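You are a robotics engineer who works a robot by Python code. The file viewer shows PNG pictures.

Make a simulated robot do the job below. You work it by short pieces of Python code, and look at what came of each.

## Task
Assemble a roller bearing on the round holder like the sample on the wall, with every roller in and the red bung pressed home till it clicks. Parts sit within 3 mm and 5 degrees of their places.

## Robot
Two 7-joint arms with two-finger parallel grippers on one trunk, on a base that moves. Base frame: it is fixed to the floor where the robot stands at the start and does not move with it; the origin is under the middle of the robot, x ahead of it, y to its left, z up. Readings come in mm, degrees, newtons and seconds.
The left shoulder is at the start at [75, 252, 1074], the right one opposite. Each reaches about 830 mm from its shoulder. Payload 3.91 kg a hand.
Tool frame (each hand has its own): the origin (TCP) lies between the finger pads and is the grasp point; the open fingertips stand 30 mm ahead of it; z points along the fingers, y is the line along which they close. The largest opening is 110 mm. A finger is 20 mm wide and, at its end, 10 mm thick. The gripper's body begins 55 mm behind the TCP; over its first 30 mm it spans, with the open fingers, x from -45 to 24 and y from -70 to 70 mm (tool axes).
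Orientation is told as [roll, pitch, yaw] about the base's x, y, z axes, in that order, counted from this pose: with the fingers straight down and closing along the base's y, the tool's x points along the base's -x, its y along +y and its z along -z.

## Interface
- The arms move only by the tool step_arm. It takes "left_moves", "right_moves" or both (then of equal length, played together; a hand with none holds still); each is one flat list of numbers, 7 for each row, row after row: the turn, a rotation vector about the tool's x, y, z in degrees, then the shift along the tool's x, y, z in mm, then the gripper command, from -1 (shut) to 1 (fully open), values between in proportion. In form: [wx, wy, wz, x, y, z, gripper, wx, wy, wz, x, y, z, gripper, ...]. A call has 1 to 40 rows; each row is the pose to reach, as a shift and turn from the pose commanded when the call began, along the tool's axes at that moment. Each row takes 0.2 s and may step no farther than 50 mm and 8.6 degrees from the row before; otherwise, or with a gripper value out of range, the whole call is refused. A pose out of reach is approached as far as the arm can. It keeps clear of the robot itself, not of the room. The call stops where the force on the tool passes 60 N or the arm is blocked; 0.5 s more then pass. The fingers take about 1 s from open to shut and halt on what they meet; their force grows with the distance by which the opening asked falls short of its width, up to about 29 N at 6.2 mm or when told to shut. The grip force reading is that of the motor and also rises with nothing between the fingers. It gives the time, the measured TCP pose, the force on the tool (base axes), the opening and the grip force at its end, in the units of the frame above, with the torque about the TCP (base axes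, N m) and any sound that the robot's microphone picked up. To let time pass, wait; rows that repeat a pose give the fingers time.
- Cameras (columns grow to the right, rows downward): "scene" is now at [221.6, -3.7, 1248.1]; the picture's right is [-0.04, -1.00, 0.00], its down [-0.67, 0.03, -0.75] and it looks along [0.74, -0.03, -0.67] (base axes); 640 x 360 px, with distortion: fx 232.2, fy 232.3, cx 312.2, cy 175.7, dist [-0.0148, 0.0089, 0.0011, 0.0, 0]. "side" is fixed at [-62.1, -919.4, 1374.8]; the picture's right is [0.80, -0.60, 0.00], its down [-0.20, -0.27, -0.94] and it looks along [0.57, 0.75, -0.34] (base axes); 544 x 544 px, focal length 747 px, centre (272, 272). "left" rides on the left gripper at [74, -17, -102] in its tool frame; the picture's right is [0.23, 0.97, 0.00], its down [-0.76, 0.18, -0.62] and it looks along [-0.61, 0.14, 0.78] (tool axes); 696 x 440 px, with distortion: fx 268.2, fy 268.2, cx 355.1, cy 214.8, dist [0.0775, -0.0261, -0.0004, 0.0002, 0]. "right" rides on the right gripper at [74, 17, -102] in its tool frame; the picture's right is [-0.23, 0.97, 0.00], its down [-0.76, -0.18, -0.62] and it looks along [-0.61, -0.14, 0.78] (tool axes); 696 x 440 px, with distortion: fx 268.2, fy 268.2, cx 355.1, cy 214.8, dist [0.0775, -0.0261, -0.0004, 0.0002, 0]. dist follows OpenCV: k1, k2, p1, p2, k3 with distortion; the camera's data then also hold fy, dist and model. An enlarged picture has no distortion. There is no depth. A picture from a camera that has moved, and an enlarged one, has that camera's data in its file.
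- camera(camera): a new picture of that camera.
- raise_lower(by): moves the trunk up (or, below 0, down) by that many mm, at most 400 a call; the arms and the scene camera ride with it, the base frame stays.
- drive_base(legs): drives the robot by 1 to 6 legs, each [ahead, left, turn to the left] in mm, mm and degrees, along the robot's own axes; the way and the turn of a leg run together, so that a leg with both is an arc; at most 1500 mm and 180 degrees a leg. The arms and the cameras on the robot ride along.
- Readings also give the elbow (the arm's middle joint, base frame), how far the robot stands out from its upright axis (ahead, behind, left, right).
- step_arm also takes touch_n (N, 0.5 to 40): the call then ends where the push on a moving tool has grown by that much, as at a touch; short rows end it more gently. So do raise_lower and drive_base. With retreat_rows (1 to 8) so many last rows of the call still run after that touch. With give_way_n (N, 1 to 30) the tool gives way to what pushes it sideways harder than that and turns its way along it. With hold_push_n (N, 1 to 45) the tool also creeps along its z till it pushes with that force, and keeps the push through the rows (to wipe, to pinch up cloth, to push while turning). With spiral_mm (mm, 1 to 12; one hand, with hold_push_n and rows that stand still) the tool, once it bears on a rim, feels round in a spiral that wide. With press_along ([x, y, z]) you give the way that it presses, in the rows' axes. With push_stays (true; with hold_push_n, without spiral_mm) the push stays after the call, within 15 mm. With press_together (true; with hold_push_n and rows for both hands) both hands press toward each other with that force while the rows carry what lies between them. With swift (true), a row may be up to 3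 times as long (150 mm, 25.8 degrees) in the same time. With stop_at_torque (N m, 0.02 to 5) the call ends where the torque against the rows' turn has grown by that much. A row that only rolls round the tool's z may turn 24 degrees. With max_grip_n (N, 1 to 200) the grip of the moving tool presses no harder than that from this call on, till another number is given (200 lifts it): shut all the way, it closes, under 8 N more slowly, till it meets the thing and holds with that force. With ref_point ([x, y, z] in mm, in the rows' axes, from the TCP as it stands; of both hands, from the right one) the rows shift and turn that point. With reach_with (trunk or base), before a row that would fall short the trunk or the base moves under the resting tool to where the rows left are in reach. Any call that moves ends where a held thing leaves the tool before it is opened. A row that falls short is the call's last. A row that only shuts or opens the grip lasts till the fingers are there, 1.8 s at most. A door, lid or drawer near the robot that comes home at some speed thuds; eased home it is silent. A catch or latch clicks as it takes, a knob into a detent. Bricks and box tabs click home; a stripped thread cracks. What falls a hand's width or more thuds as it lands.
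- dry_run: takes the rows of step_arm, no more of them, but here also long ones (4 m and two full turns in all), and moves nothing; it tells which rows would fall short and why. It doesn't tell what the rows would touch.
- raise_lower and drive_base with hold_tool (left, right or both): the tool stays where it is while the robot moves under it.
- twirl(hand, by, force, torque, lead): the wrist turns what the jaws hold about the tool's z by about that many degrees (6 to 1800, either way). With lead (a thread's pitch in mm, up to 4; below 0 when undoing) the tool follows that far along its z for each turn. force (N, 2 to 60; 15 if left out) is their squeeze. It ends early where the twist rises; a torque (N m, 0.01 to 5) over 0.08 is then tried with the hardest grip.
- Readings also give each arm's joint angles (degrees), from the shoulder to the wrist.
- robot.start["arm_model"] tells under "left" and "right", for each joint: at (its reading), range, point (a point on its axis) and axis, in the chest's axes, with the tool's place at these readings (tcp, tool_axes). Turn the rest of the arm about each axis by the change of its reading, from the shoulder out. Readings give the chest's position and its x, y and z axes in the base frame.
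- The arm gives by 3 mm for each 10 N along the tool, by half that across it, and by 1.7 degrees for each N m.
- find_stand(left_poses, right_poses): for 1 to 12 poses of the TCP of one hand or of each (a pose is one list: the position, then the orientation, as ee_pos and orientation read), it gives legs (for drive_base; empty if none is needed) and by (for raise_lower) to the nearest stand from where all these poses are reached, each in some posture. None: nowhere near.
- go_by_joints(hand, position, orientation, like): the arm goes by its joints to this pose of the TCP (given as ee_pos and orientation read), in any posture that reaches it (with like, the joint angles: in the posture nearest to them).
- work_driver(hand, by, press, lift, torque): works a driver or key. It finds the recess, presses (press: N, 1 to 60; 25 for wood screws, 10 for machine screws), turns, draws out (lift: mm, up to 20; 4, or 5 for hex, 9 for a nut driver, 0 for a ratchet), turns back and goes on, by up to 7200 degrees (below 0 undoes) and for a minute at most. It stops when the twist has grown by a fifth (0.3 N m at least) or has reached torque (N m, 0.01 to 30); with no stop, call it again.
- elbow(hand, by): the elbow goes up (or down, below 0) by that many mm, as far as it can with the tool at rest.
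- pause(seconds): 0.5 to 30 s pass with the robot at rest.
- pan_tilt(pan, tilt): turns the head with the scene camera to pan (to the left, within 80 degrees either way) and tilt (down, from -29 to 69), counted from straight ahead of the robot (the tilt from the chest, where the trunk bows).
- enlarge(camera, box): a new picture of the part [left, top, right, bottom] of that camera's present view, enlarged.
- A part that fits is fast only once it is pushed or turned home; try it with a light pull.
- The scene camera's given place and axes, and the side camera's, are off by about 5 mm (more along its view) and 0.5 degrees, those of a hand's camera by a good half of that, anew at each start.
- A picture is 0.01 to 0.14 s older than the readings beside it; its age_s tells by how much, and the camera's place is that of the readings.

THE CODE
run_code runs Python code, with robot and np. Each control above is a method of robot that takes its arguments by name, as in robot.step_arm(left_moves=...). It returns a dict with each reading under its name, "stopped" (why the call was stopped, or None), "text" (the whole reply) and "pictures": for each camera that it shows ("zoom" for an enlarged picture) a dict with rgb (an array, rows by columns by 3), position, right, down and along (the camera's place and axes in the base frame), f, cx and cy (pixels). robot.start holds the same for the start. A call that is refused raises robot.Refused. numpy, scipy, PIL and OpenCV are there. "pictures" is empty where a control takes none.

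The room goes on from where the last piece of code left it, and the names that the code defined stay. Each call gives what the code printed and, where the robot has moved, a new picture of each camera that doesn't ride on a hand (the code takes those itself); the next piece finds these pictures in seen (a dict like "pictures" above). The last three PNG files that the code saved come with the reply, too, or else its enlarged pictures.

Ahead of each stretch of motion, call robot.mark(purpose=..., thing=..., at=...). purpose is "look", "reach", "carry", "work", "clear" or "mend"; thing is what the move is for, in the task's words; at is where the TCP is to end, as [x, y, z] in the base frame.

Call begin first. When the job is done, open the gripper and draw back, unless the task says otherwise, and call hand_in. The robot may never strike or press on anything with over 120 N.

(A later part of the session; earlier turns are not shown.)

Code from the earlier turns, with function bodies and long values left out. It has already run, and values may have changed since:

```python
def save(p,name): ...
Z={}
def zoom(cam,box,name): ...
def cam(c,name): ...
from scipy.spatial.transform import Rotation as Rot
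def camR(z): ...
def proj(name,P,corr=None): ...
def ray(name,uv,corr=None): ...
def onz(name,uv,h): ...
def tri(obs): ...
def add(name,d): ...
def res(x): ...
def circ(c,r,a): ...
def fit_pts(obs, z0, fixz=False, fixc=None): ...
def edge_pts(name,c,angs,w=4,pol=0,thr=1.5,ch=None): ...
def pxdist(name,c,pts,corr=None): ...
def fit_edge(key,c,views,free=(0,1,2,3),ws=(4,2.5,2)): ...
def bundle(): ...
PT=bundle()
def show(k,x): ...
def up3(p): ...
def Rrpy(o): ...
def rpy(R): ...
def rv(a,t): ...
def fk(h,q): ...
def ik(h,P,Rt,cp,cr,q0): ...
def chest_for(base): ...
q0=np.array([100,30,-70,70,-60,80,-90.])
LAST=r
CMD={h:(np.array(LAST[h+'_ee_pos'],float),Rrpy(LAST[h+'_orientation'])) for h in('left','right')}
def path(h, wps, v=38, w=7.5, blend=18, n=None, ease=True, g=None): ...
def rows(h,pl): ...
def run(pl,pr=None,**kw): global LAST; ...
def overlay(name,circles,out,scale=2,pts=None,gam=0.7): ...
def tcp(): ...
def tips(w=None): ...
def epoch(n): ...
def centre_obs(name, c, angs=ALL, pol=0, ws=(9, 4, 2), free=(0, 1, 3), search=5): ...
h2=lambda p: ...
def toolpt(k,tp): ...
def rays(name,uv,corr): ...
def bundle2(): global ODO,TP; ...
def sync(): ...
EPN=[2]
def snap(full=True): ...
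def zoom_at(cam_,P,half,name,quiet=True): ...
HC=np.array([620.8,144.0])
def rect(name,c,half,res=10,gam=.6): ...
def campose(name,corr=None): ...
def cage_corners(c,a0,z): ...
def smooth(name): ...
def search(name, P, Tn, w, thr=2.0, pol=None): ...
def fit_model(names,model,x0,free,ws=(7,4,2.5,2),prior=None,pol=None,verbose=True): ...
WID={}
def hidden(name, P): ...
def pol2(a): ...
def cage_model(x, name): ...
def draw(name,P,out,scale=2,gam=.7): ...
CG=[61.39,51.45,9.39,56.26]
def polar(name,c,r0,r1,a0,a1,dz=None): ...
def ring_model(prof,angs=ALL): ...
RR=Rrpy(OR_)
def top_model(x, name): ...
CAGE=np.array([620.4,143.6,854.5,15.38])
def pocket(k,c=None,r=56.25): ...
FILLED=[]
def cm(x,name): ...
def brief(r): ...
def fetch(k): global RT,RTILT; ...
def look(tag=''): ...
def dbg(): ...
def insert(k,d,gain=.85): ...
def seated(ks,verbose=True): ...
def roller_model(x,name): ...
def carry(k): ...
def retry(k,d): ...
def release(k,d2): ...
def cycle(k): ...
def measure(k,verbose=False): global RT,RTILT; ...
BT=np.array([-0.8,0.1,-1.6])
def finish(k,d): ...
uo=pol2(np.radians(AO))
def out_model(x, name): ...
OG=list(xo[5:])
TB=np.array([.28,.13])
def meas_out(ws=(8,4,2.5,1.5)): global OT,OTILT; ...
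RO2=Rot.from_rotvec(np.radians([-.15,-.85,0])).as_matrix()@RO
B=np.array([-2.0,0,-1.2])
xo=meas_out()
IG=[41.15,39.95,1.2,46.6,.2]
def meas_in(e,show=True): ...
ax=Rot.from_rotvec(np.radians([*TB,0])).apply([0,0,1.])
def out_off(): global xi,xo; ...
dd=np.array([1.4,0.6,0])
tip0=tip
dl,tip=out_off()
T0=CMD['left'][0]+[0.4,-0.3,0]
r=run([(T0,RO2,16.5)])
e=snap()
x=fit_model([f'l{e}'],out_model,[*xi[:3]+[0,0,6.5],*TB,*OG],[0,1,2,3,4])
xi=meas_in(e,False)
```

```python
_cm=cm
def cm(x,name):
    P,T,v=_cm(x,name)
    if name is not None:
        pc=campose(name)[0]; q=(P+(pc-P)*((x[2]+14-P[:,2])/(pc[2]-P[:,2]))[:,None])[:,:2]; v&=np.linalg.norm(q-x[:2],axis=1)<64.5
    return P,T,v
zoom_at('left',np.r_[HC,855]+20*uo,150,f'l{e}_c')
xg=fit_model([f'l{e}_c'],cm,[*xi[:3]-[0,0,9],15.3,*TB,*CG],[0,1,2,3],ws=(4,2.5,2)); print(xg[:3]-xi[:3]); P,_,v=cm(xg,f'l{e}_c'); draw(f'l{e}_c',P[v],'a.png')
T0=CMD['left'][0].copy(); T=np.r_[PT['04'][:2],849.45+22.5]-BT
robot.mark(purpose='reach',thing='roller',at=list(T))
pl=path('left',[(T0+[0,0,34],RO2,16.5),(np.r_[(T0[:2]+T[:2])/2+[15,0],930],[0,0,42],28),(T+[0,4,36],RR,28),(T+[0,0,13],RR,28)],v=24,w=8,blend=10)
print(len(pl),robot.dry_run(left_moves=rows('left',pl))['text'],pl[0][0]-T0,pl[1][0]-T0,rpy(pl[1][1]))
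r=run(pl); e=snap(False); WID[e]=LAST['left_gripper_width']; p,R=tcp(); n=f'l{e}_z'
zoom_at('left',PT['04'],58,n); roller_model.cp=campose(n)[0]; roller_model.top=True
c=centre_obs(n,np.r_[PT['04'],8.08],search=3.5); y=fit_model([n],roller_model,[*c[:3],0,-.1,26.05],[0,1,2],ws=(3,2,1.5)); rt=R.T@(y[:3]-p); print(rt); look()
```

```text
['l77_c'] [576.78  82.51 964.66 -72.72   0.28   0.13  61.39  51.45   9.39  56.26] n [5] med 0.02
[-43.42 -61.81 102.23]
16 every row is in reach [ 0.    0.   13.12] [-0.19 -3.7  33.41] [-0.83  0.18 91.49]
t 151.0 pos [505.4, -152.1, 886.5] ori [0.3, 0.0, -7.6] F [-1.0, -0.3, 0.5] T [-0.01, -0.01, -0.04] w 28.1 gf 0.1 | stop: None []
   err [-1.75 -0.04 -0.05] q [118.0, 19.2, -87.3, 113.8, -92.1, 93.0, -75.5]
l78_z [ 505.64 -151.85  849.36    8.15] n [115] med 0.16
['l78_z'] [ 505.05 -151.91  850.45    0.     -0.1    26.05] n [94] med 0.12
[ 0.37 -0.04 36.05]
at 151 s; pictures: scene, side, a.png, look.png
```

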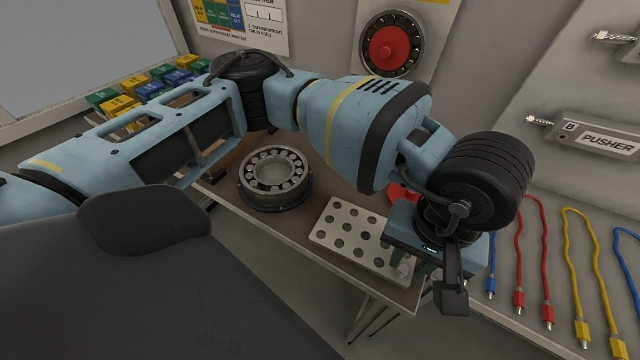

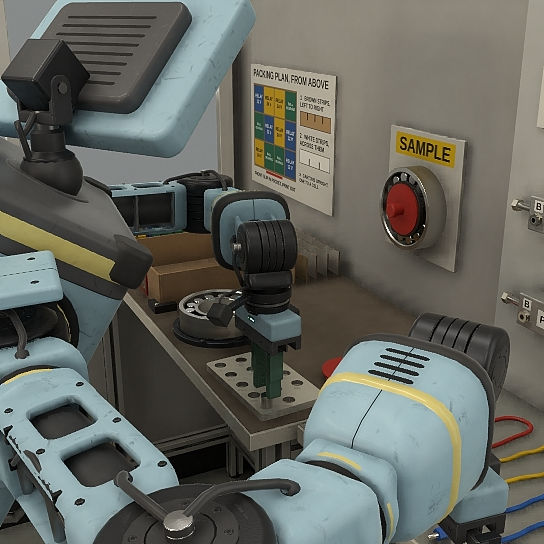

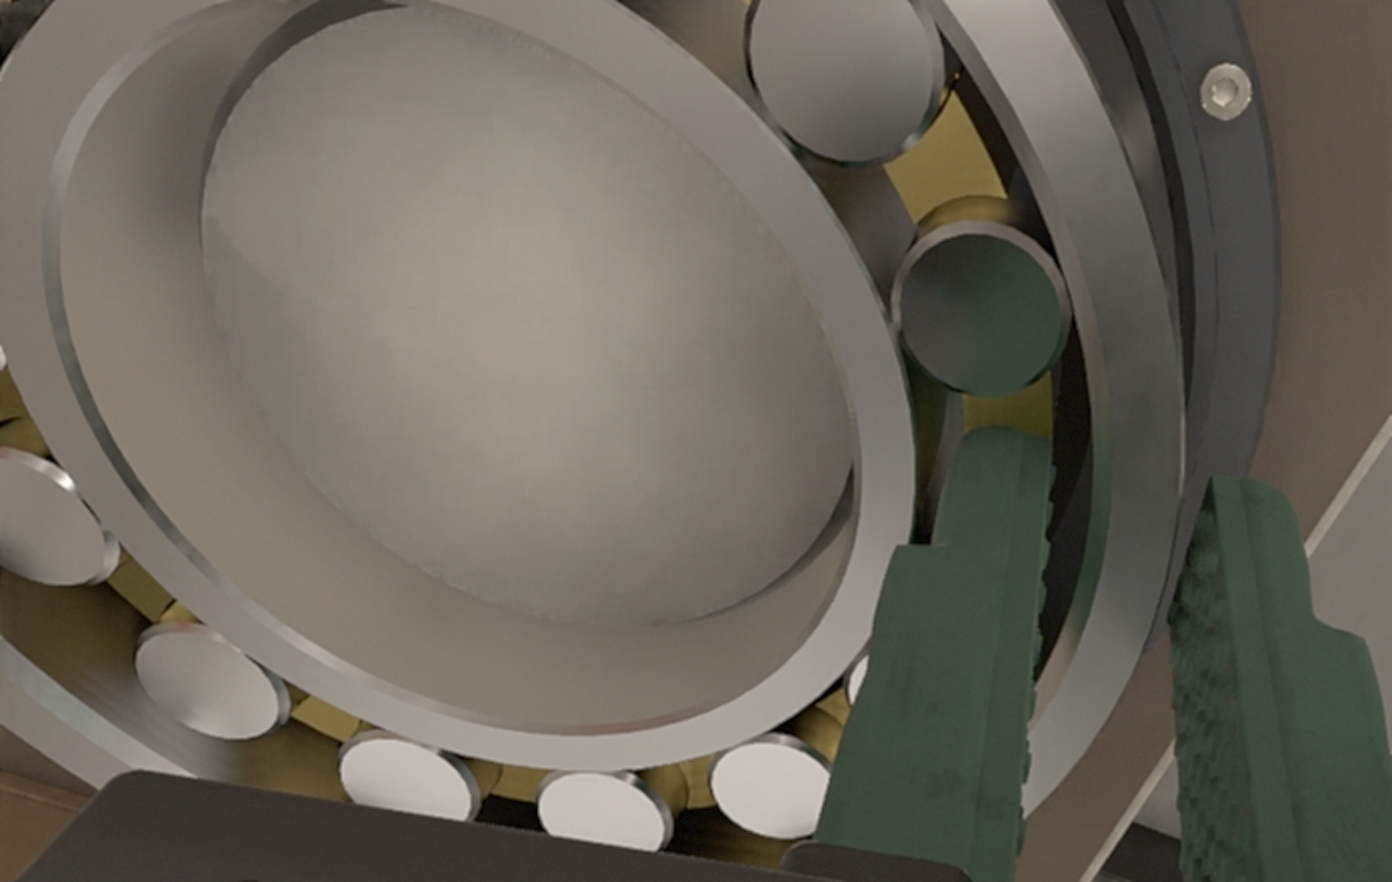

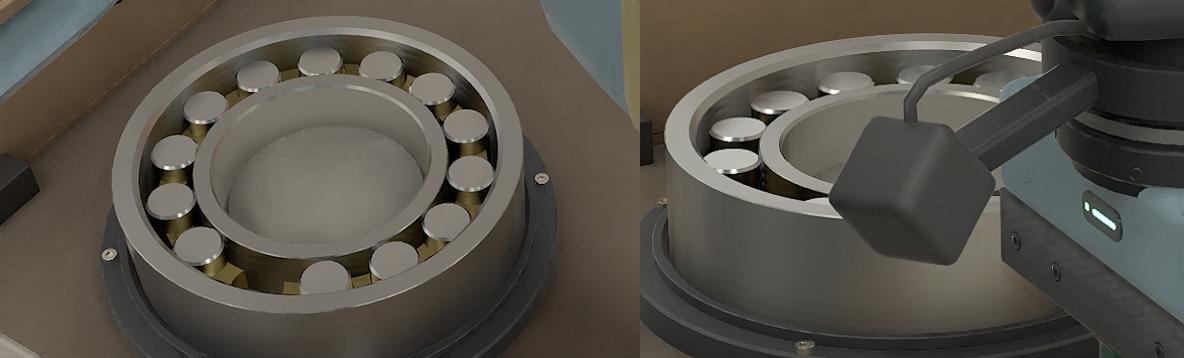

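```python
n=f'c{e}_h'; xi=fit_model([n],out_model,[620.8,143.8,863.5,0,0,*IG],[0,1],ws=(4,2,1.5)); xo=fit_model([n],out_model,[620.8,143.8,869.6,0,0,*OG],[0,1],ws=(4,2,1.5))
xg=fit_model([n],cm,[*xi[:2],854.5,15.2,0,0,*CG],[0,1,3],ws=(3,2,1.5))
roller_model.cp=campose(n)[0]; roller_model.top=True; Q={}
for k in sorted(FILLED): Q[k]=fit_model([n],roller_model,[*(pocket(k,xg)+[0,0,8]),0,0,26.05],[0,1],ws=(4,2,1.5),verbose=False)[:2]-xi[:2]
an=np.array([(np.degrees(np.arctan2(q[1],q[0]))-180/14)%(360/14) for q in Q.values()]); print(an,an.mean(),np.array([np.linalg.norm(q) for q in Q.values()]))
CAGE[3]=.5*(an.mean()+xg[3])
T0=CMD['left'][0].copy(); T=T0+RR@[rt[0],rt[1],rt[2]-22.2]
r=run([(T+[0,0,4],RR,28),(T,RR,28),(T,RR,0)])
e=snap(False); WID[e]=LAST['left_gripper_width']; p,R=tcp(); n=f'l{e}_z'
zoom_at('left',p+R@[0,0,32],58,n); roller_model.cp=campose(n)[0]; roller_model.top=True
c=centre_obs(n,np.r_[p+R@[0,0,22.2],8.08],search=3,ws=(9,6,3)); y=fit_model([n],roller_model,[*c[:3],-.1,-.1,26.05],[0,1,2],ws=(8,5,3,2)); RT=R.T@(y[:3]-p); RTILT=np.array([-.1,-.1]); print(RT)
assert 16<LAST['left_gripper_width']<18.5 and abs(RT[0])<4 and 18<RT[2]<24.5
T0=CMD['left'][0].copy(); off=RR@(RT+[0,0,26.05]); H=np.r_[pocket(11)[:2],873]-off-np.array([-2.1,-.3,-.5])
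robot.mark(purpose='carry',thing='roller',at=list(pocket(11)+[0,0,46]))
pl=path('left',[(T0+[0,0,36],RR),(np.r_[(T0[:2]+H[:2])/2,942],RR),(H+[0,0,16],RR),(H,RR)],v=28,blend=12)
r=run(pl[:-1]+[(H+[0,0,3],RR,0),pl[-1]])
def measure2():
    global RT,RTILT
    e=snap(False); WID[e]=LAST['left_gripper_width']; p,R=tcp(); nz,nc=f'l{e}_z',f'l{e}_c'
    zoom_at('left',p+R@[0,0,36],75,nz); zoom_at('left',(np.r_[HC,865]+pocket(11))/2,150,nc)
    roller_model.cp=campose(nz)[0]; roller_model.top=True
    y=fit_model([nz],roller_model,[*(p+R@RT),*RTILT,26.05],[0,1],ws=(8,4,2),verbose=False); roller_model.top=bool(y[2]-26<868)
    y=fit_model([nz],roller_model,y,[0,1,3,4],ws=(4,2),verbose=False); y=fit_model([nz],roller_model,y,[0,1,2,3,4],ws=(1.5,1.5))
    RT=R.T@(y[:3]-p); RTILT=y[3:5].copy(); foot=y[:3]+Rot.from_rotvec(np.radians([y[3],y[4],0])).apply([0,0,-26.05])
    def om(x,name):
        P,T,v=out_model(x,name)
        if name is not None:
            pc=campose(name)[0]
            for h in(20,29,38,48):
                if p[2]-h>x[2]-3: v&=np.linalg.norm((P+(pc-P)*((p[2]-h-P[:,2])/(pc[2]-P[:,2]))[:,None])[:,:2]-p[:2],axis=1)>11
        return P,T,v
    best=None
    for dx in(-1.5,0,1.5):
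        for dy in(-1,1):
            x=fit_model([nc],om,[620.5+dx,144+dy,869,.05,-.2,*OG],[0,1,2],ws=(4,2.5,1.5),verbose=False); sc=fit_model.q[0]/(.2+fit_model.q[1])
            if best is None or sc>best[0]: best=(sc,x,fit_model.q)
    xo=best[1]; xi=fit_model([nc],om,[*xo[:3]+[.2,.4,-6.1],.05,-.2,*IG],[0,1,2],ws=(3,2,1.5)); print('outer',xo[:3],best[2])
    roller_model.top=True; dd=[]
    for k in(9,10,12,13,0,8):
        try:
            q=fit_model([nc],roller_model,[*(xi[:2]+Q[k]),xi[2]-1,.05,-.2,26.05],[0,1],ws=(3,2,1.5),verbose=False)
            if fit_model.q[0]>45: dd.append(q[:2]-Q[k]-xi[:2])
        except Exception: pass
    print('neighbours vs ring',np.array(dd).round(2).tolist())
    xg=np.r_[xi[0],xi[1]+np.median(np.array(dd)[:,1]),xi[2]-9,CAGE[3]]; d=pocket(11,xg,r=56.35)-foot
    print('RT',RT,'to pocket',d,'tip over outer ring',round(p[2]-30-xo[2],1))
    P,_,v=om(xo,nc); P2,_,v2=om(xi,nc); a=draw(nc,np.vstack([P[v],P2[v2]]),None,1); P,_,v=roller_model(y,nz); b=draw(nz,np.vstack([P[v],cage_model([*xg,0,0,*CG],None)[0]]),None,1); save(np.hstack([a,b]),'dbg.png')
    return d,p[2]-30-xo[2]
d,gap=measure2(); look()
```

```text
['c78_h'] [620.86 143.86 863.5    0.     0.    41.15  39.95   1.2   46.6    0.2 ] n [459] med 0.49
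['c78_h'] [620.62 143.62 869.6    0.     0.    67.43  65.4    2.08  74.47   0.09] n [475] med 0.32
['c78_h'] [621.47 143.9  854.5   15.37   0.     0.    61.39  51.45   9.39  56.26] n [25] med 0.08
[15.89 15.77 15.66 15.54 15.22 15.07 15.07 14.96 14.96 14.7  15.14 15.58 15.79] 15.335701035982323 [55.97 55.89 56.04 55.75 55.67 56.06 56.11 56.53 55.94 55.82 55.78 55.86 55.89]
t 152.2 pos [505.1, -152.2, 872.5] ori [0.2, 0.0, -7.6] F [0.1, 0.6, 1.0] T [-0.02, 0.0, -0.03] w 16.9 gf 28.8 | stop: None []
   err [-1.68 -0.15 -0.2 ] q [116.7, 19.2, -88.3, 113.8, -93.8, 92.1, -75.5]
l79_z [ 504.92 -152.26  850.3     8.05] n [117] med 0.31
['l79_z'] [ 505.1  -152.27  850.     -0.1    -0.1    26.05] n [60] med 0.24
[-0.01 -0.15 22.5 ]
t 155.7 pos [562.8, 142.3, 920.1] ori [0.2, 0.0, -7.6] F [-0.4, -0.1, -0.4] T [0.01, 0.02, 0.02] w 16.9 gf 28.8 | stop: None []
   err [-3.51  0.7  -1.95] q [116.2, 76.1, -77.9, 134.4, -85.9, 96.2, -111.6]
['l80_z'] [562.9  142.07 897.41   0.86  -0.27  26.05] n [83] med 0.13
['l80_c'] [617.32 144.5  866.9    0.05  -0.2   41.15  39.95   1.2   46.6    0.2 ] n [27] med 0.25
outer [620.17 143.43 869.17] (296, 0.15587388733762744)
neighbours vs ring [[0.07, -1.14], [0.12, -0.87], [1.27, -0.17], [0.96, 0.13], [0.42, 0.32], [-0.29, -0.14]]
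RT [-0.13 -0.3  22.69] to pocket [ -1.99  -0.57 -13.46] tip over outer ring 20.9
at 156 s; pictures: scene, side, dbg.png, look.png
```

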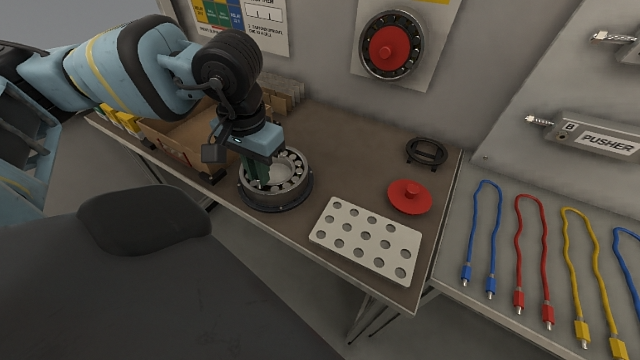

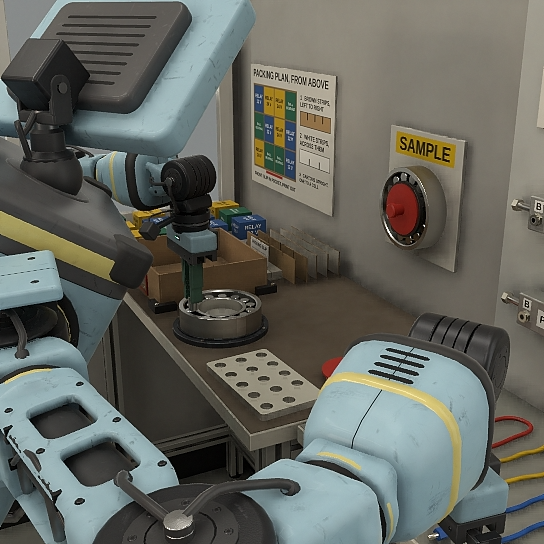

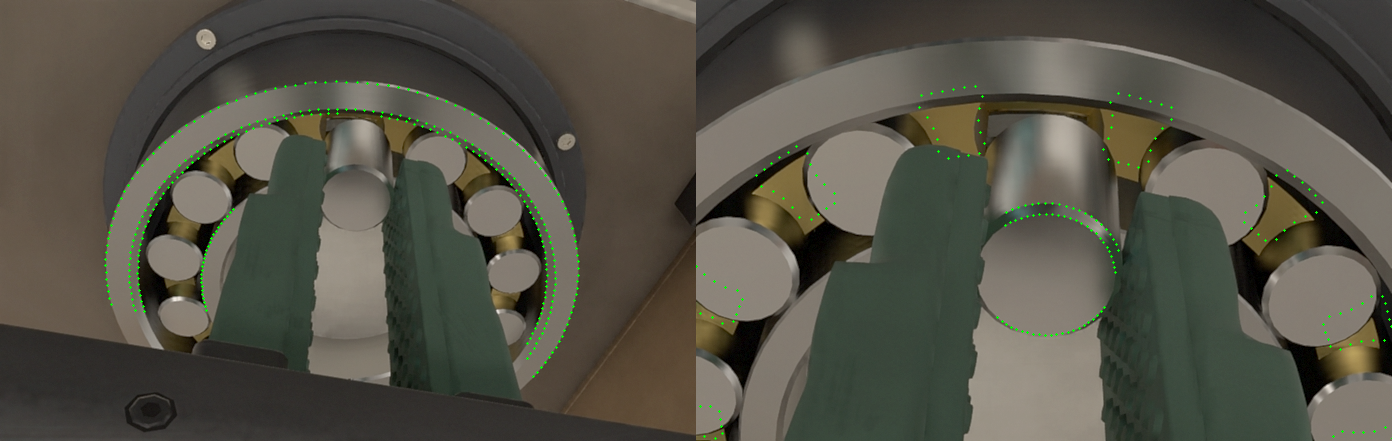

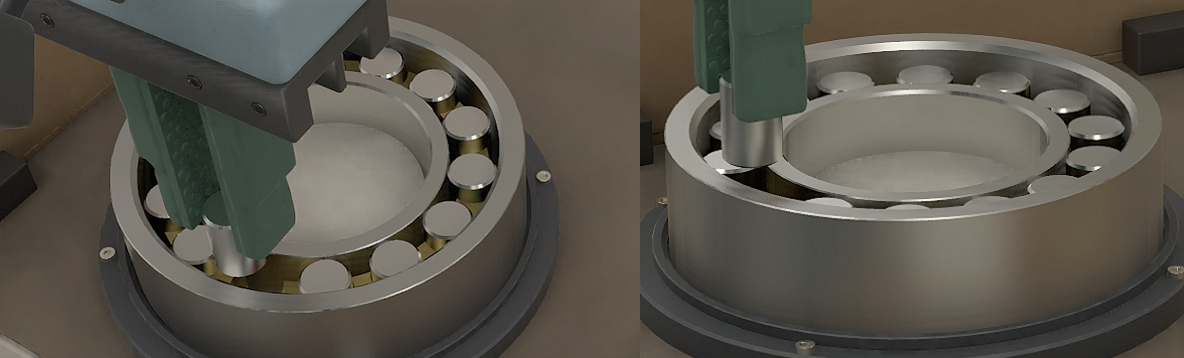

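```python
def measure2():
    global RT,RTILT
    e=snap(False); WID[e]=LAST['left_gripper_width']; p,R=tcp(); nz,nc=f'l{e}_z',f'l{e}_c'
    zoom_at('left',p+R@[0,0,36],75,nz); zoom_at('left',(np.r_[HC,865]+pocket(11))/2,150,nc)
    roller_model.cp=campose(nz)[0]; roller_model.top=True
    y=fit_model([nz],roller_model,[*(p+R@RT),*RTILT,26.05],[0,1],ws=(8,4,2),verbose=False); roller_model.top=bool(y[2]-26<868)
    y=fit_model([nz],roller_model,y,[0,1,3,4],ws=(4,2),verbose=False); y=fit_model([nz],roller_model,y,[0,1,2,3,4],ws=(1.5,1.5))
    RT=R.T@(y[:3]-p); RTILT=y[3:5].copy(); foot=y[:3]+Rot.from_rotvec(np.radians([y[3],y[4],0])).apply([0,0,-26.05])
    best=None
    for dx in(-1.5,0,1.5):
        for dy in(-1,1):
            x=fit_model([nc],out_model,[620.5+dx,144+dy,869,.05,-.2,*OG],[0,1,2],ws=(4,2.5,1.5),verbose=False); sc=fit_model.q[0]/(.2+fit_model.q[1])
            if best is None or sc>best[0]: best=(sc,x,fit_model.q)
    xo=best[1]; print('outer',xo[:3],best[2])
    xg=np.array([*(xo[:3]+[.3,.3,-15.1]),CAGE[3],.05,-.2,*CG])
    try: xg=fit_model([nz,nc],cm,xg,[3],ws=(6,3,2),prior=np.full(10,.4))
    except Exception as ex: print(ex)
    d=pocket(11,xg,r=56.4)-foot
    print('RT',RT,'to pocket',d,'tip over outer ring',round(p[2]-30-xo[2],1))
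    P,_,v=out_model(xo,nc); a=draw(nc,P[v],None,1); P,_,v=roller_model(y,nz); b=draw(nz,np.vstack([P[v],cage_model(xg,None)[0]]),None,1); save(np.hstack([a,b]),'dbg.png')
    return d,p[2]-30-xo[2]
d,gap=measure2()
```

```text
['l81_z'] [562.91 142.07 897.37   0.88  -0.27  26.05] n [84] med 0.15
outer [620.17 143.43 869.17] (300, 0.15983383642507445)
['l81_z', 'l81_c'] [620.47 143.73 854.07  15.36   0.05  -0.2   61.39  51.45   9.39  56.26] n [4, 10] med 0.7
RT [-0.14 -0.3  22.72] to pocket [  1.09  -1.19 -17.26] tip over outer ring 20.9
at 156 s; pictures: dbg.png
```

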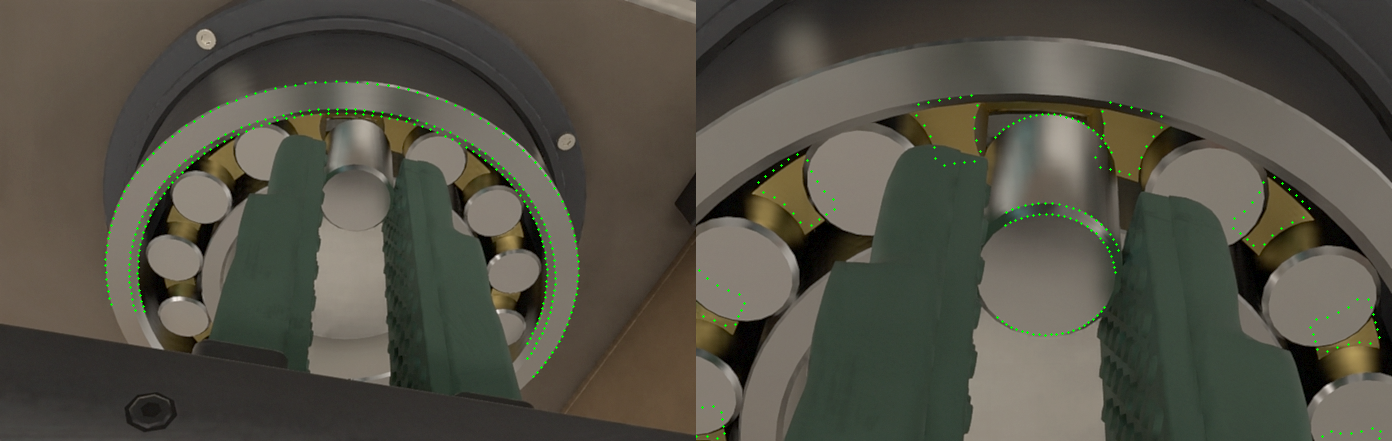

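```python
T0=CMD['left'][0].copy(); dd=np.r_[d[0]*.8,d[1],0]; g0=gap
r=run([(T0+dd+[0,0,z],RR,0) for z in(-2,-7,-12,-16.5,-(gap-.9))],touch_n=4)
d,gap=measure2()
if r['stopped']: CMD['left']=(T0+dd+[0,0,gap-g0],RR)
look()
```

```text
t 157.1 pos [564.9, 140.6, 910.3] ori [0.2, 0.0, -7.6] F [-0.2, 0.0, -0.3] T [-0.02, 0.03, 0.01] w 16.9 gf 28.9 | stop: stopped in row 5 (left hand): the force on the tool changed by as much as was asked; the commanded pose now lies on the row's line, as far along as the tool got []
   err [-2.28  0.19  8.28] q [114.8, 75.8, -78.4, 134.0, -87.5, 95.1, -111.7]
['l82_z'] [564.97 140.49 887.49   1.02  -0.05  26.05] n [60] med 0.12
outer [620.16 143.26 869.16] (286, 0.14165838263433359)
['l82_z', 'l82_c'] [620.46 143.56 854.06  15.35   0.05  -0.2   61.39  51.45   9.39  56.26] n [0, 6] med 0.96
RT [-0.08 -0.18 22.81] to pocket [-0.88  0.15 -7.39] tip over outer ring 11.1
at 157 s; pictures: scene, side, dbg.png, look.png
```

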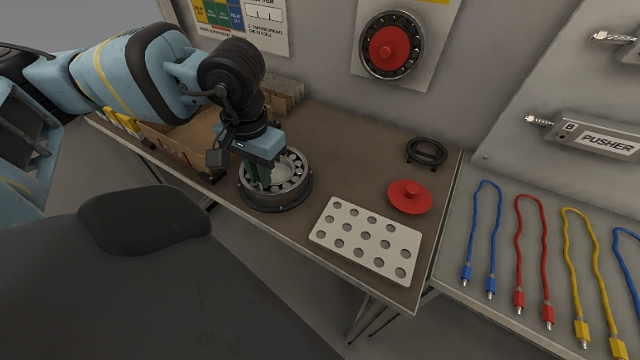

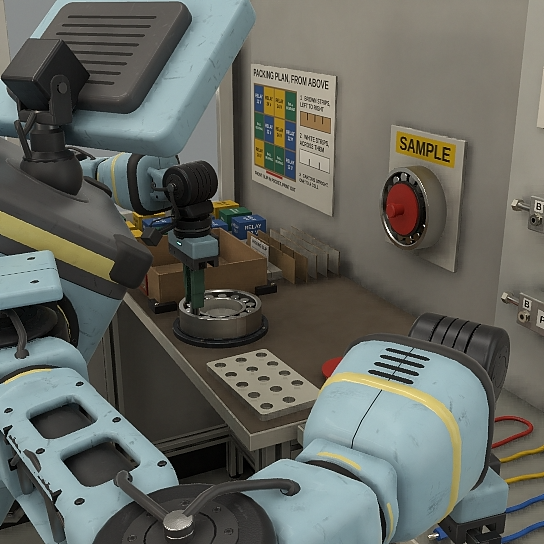

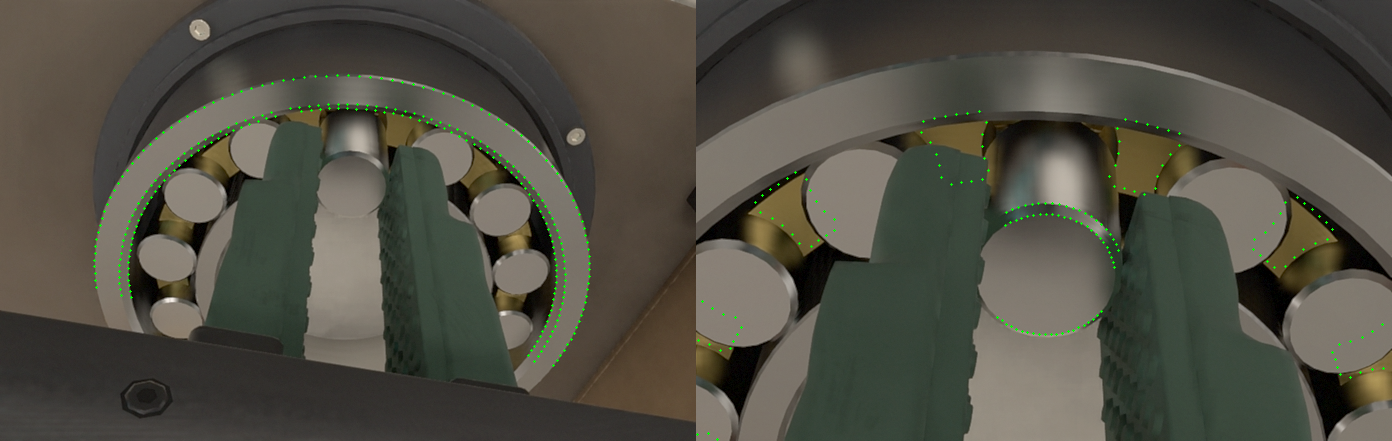

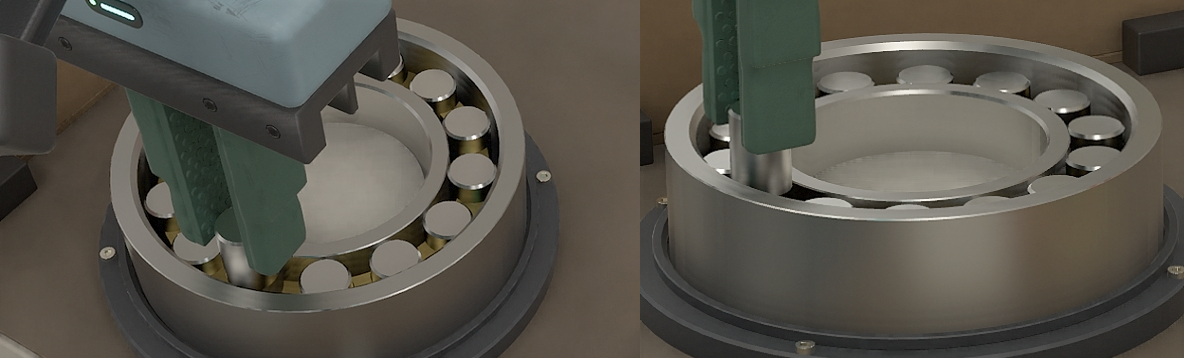

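```python
T0=CMD['left'][0].copy(); dd=np.r_[-0.8,0.15,0]; g0=gap
robot.mark(purpose='mend',thing='roller',at=list(T0+dd-[0,0,gap-.9]))
r=run([(T0+dd+[0,0,z],RR,0) for z in(0,-3,-7,-(gap-.9))],touch_n=5)
d,gap=measure2()
if r['stopped']: CMD['left']=(T0+dd+[0,0,gap-g0],RR)
look()
```

```text
t 158.3 pos [564.5, 141.3, 901.1] ori [0.3, -0.1, -7.6] F [0.0, 0.4, 0.2] T [0.04, -0.02, 0.02] w 16.9 gf 29.2 | stop: None []
   err [-1.88  0.74 -0.92] q [113.4, 75.7, -79.1, 134.3, -89.2, 94.0, -111.6]
['l83_z'] [563.42 141.18 880.16  -0.67  -0.58  26.05] n [63] med 0.19
outer [620.03 144.46 869.84] (260, 0.138091244402828)
['l83_z', 'l83_c'] [620.33 144.76 854.74  15.35   0.05  -0.2   61.39  51.45   9.39  56.26] n [0, 4] med 0.88
RT [ 1.09 -0.37 20.94] to pocket [0.31 1.43 0.63] tip over outer ring 1.3
at 158 s; pictures: scene, side, dbg.png, look.png
```

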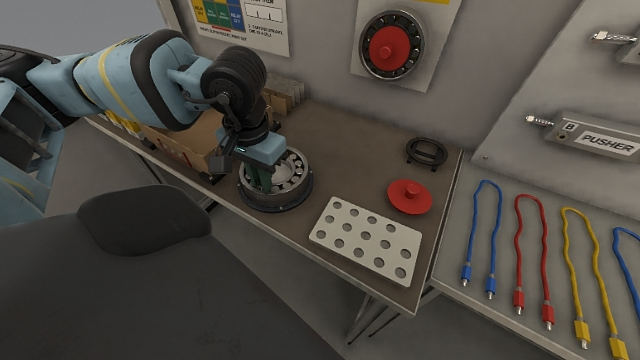

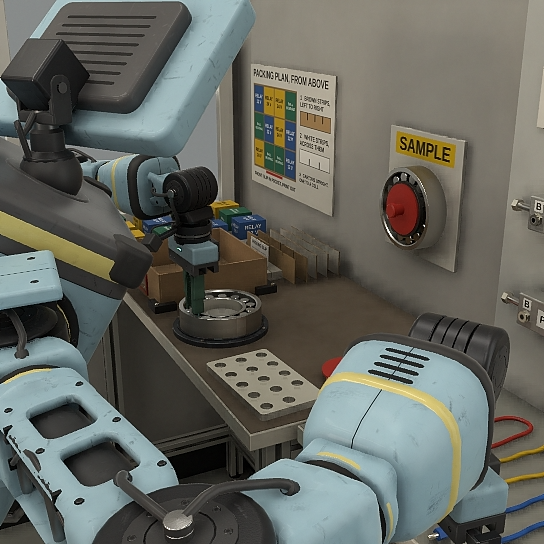

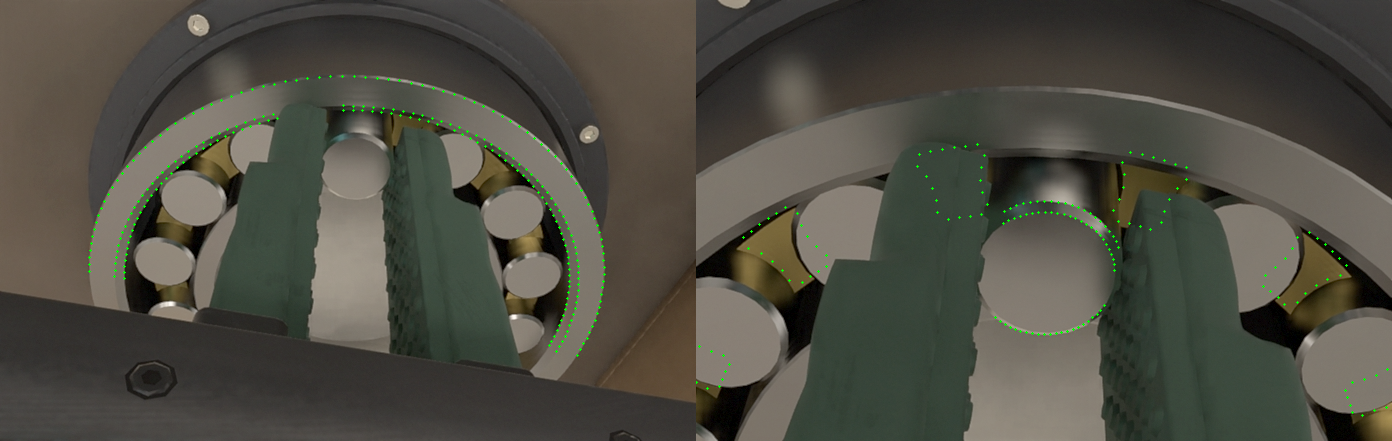

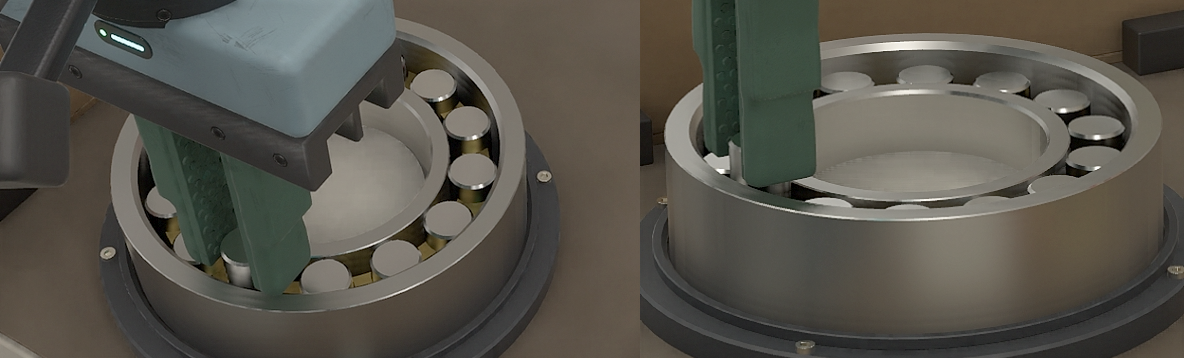

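```python
T0=CMD['left'][0].copy(); robot.mark(purpose='clear',thing='roller',at=list(T0))
r=run([(T0,RR,28)]); FILLED.append(11)
e=snap(False); WID[e]=LAST['left_gripper_width']; zoom_at('left',(np.r_[HC,865]+pocket(11))/2,150,f'l{e}_c'); overlay(f'l{e}_c',[],'a.png'); look()
im=rect('l1_in',[839.4,-175.1,838.3],75,6); save(im,'b.png')
zoom_at('side',[900,-18,1035],50,f's{e}_sample')
```

```text
t 158.8 pos [563.4, 139.6, 900.0] ori [-0.1, -0.3, -7.5] F [0.1, -0.2, -0.8] T [-0.01, 0.02, 0.0] w 27.7 gf 0.2 | stop: None []
   err [-2.98 -0.96 -2.02] q [113.4, 75.9, -79.0, 134.6, -89.2, 93.5, -111.5]
at 159 s; pictures: scene, side, a.png, look.png, b.png
```

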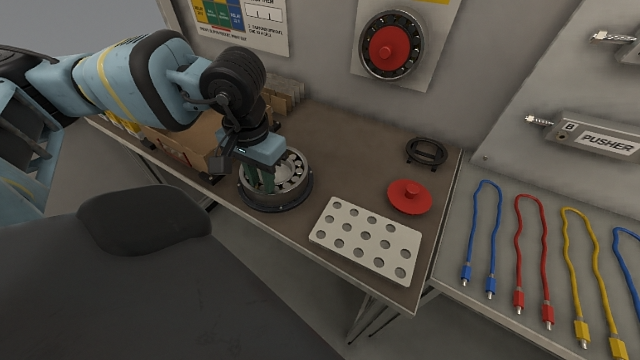

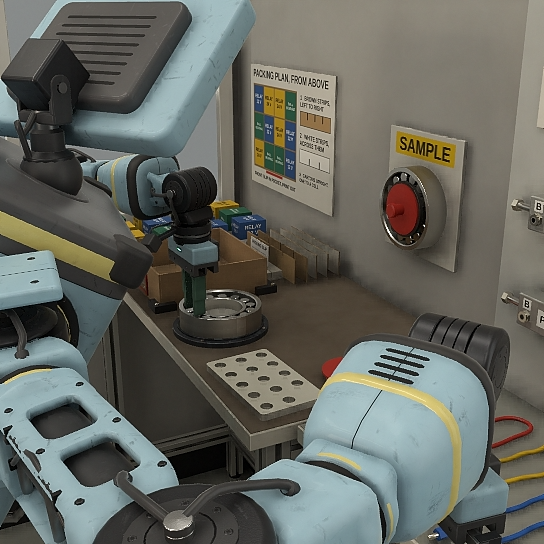

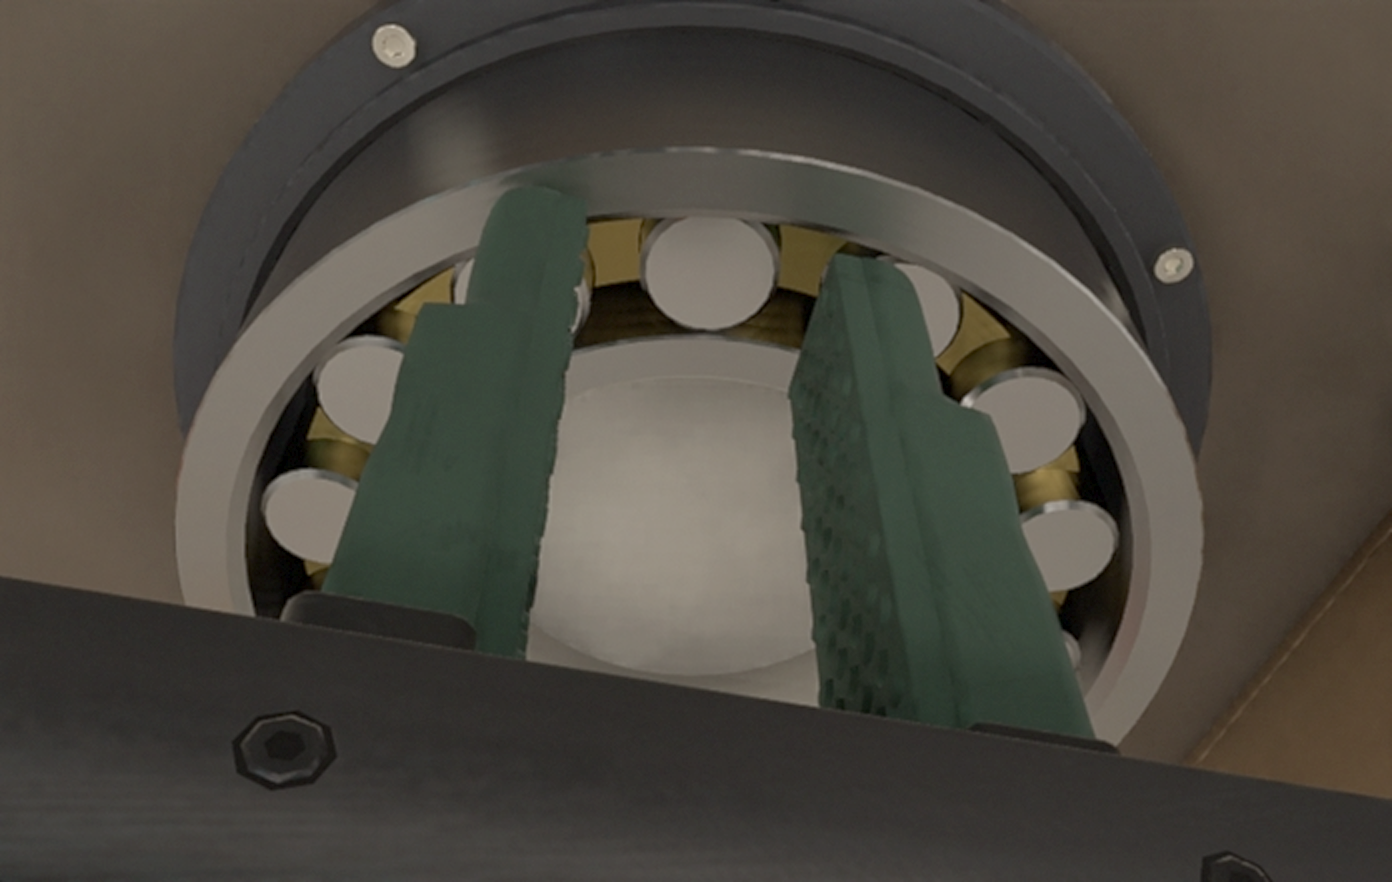

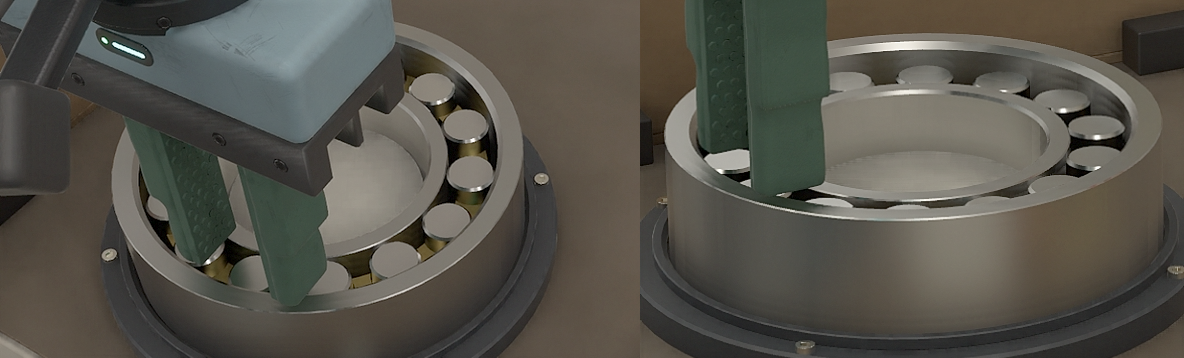

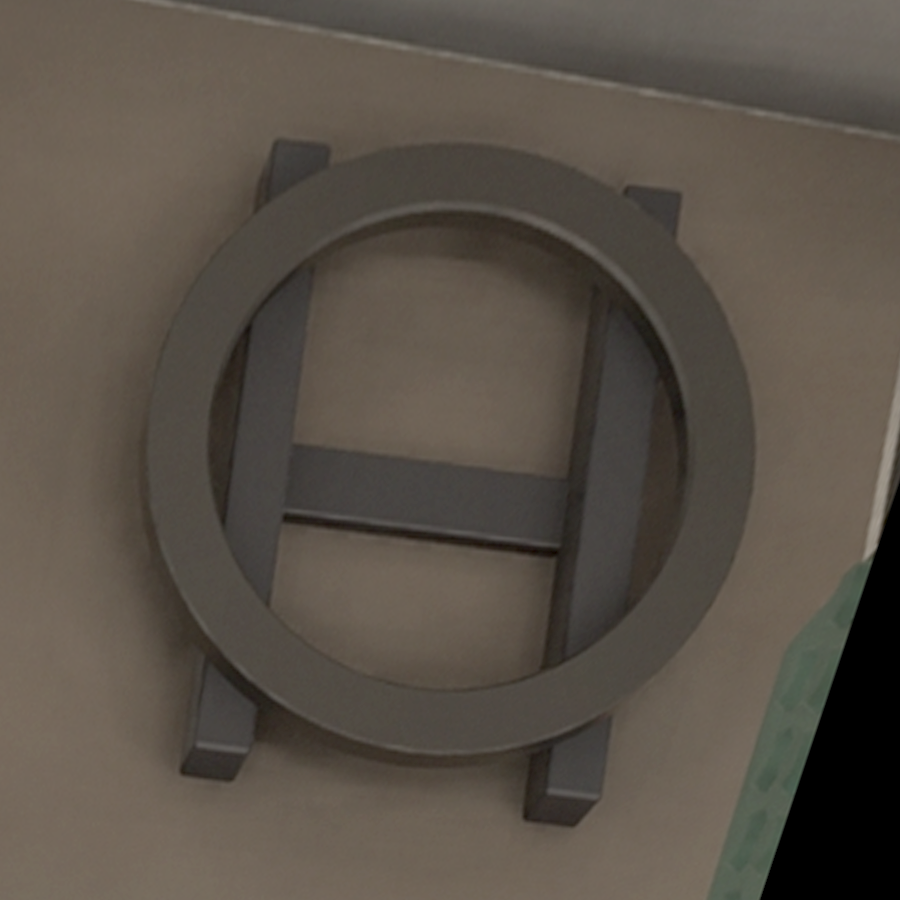

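```python
print('panel edge',onz('c1_full',(470,160),822) if 'c1_full' in Z else onz('c2_full',(470,160),822), 'rod tip',tri([('s70',(503,297)),('c2_full',(529,117))]))
OK_=[0,-12,-20]; RK=Rrpy(OK_); KC=np.array([839.4,-175.1,838.4]); TK=KC-[0,0,6]-RK@[3,0,30]
T0=CMD['left'][0].copy(); B=np.array([-1,0,-1.])
pl=path('left',[(T0+[2,-2,22],RR,28),(np.r_[(T0[:2]+TK[:2])/2,940],[0,-6,-14],110),(TK+[-8,8,45]-B,OK_,110),(TK+[0,0,15]-B,OK_,110)],v=36,blend=14)
print(TK,len(pl),robot.dry_run(left_moves=rows('left',pl+[(TK-B+[3,-3,-2],RK,110)]))['text'])
print(ik('left',TK,RK,np.array(LAST['chest position']),np.array(LAST['chest axes']).T,q0))
```

```text
Traceback (most recent call last):
  File "code78", line 2, in <module>
    print('panel edge',onz('c1_full',(470,160),822) if 'c1_full' in Z else onz('c2_full',(470,160),822), 'rod tip',tri([('s70',(503,297)),('c2_full',(529,117))]))
                                                                           ~~~^^^^^^^^^^^^^^^^^^^^^^^^^
  File "code8", line 28, in onz
    p,d=ray(name,uv); return p+d*(h-p[2])/d[2]
        ~~~^^^^^^^^^
  File "code8", line 20, in ray
    z=Z[name]; p,R=campose(name,corr)
      ~^^^^^^
KeyError: 'c2_full'
at 159 s; pictures: none, as the robot has not moved
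```

```python
cf=f'c{EPN[0]}_full'
print('panel edge',onz(cf,(470,160),822), 'rod tip',tri([('s70',(503,297)),(cf,(529,117))]))
OK_=[0,-12,-20]; RK=Rrpy(OK_); KC=np.array([839.4,-175.1,838.4]); TK=KC-[0,0,6]-RK@[3,0,30]
T0=CMD['left'][0].copy(); B=np.array([-1,0,-1.])
pl=path('left',[(T0+[2,-2,22],RR,28),(np.r_[(T0[:2]+TK[:2])/2,940],[0,-6,-14],110),(TK+[-8,8,45]-B,OK_,110),(TK+[0,0,15]-B,OK_,110)],v=36,blend=14)
print(TK,len(pl),robot.dry_run(left_moves=rows('left',pl+[(TK-B+[3,-3,-2],RK,110)]))['text'])
print(ik('left',TK,RK,np.array(LAST['chest position']),np.array(LAST['chest axes']).T,q0))
print([TK+RK@[x,y,z] for x,y,z in((-45,-70,-55),(24,-70,-55),(-45,70,-55),(-45,60,-100))])
```

```text
panel edge [ 859.79 -285.13  822.  ] rod tip [ 820.45 -311.97  979.3 ]
[ 836.3  -173.97  862.37] 14 every row is in reach
(array([ 118.95,    2.98,  -92.2 ,   33.95,  -95.23,   76.34, -150.51]), np.float64(0.008248562013804066))
[array([ 842.97, -250.89,  925.52]), array([ 779.55, -227.81,  911.18]), array([ 890.85, -119.34,  925.52]), array([ 878.64, -125.53,  969.54])]
at 159 s; pictures: scene, side
```

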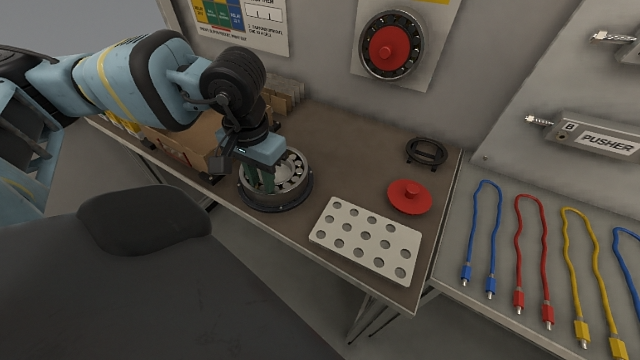

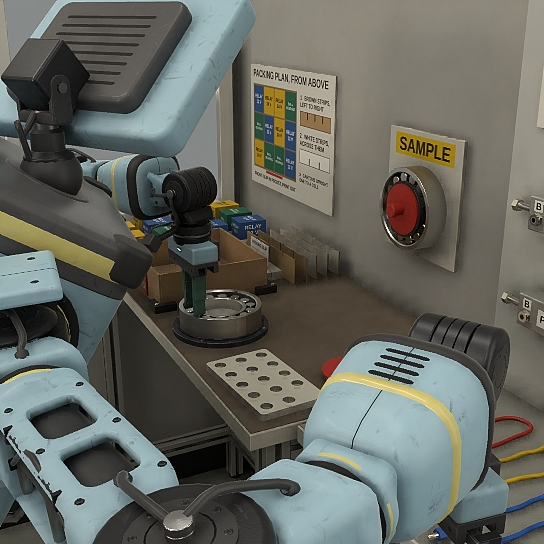

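```python
robot.mark(purpose='reach',thing='black rib ring',at=list(TK))
r=run(pl); e=snap(False); WID[e]=LAST['left_gripper_width']; p,R=tcp(); n=f'l{e}_k'
zoom_at('left',KC,150,n); KG=[40.6,39.9,.7,50.5,.2]
c=centre_obs(n,np.r_[KC,40.2],search=4)
xk=fit_model([n],out_model,[*c[:3],0,-.2,*KG],[0,1,2],ws=(5,3,2)); xk=fit_model([n],out_model,xk,[0,1,2,3,4,5,7,8],ws=(2,1.5,1.5))
P,_,v=out_model(xk,n); draw(n,P[v],'a.png',gam=.5); print(R.T@(xk[:3]-[0,0,6]-p)); look()
```

```text
t 162.0 pos [835.7, -174.5, 876.7] ori [-0.1, -11.8, -19.8] F [0.2, 0.4, 0.0] T [0.0, -0.02, -0.01] w 109.9 gf 0.0 | stop: None []
   err [-1.6  -0.53 -1.67] q [116.9, 2.5, -81.8, 33.4, -104.4, 80.6, -151.3]
l85_k [ 836.58 -175.14  838.4    39.61] n [110] med 0.33
['l85_k'] [ 837.5  -175.45  837.99    0.     -0.2    40.6    39.9     0.7    50.5     0.2 ] n [458] med 0.52
['l85_k'] [ 837.56 -175.41  838.2    -0.07   -0.32   40.4    39.9     1.19   50.42    0.2 ] n [462] med 0.2
[ 7.09 -0.15 43.98]
at 162 s; pictures: scene, side, a.png, look.png
```

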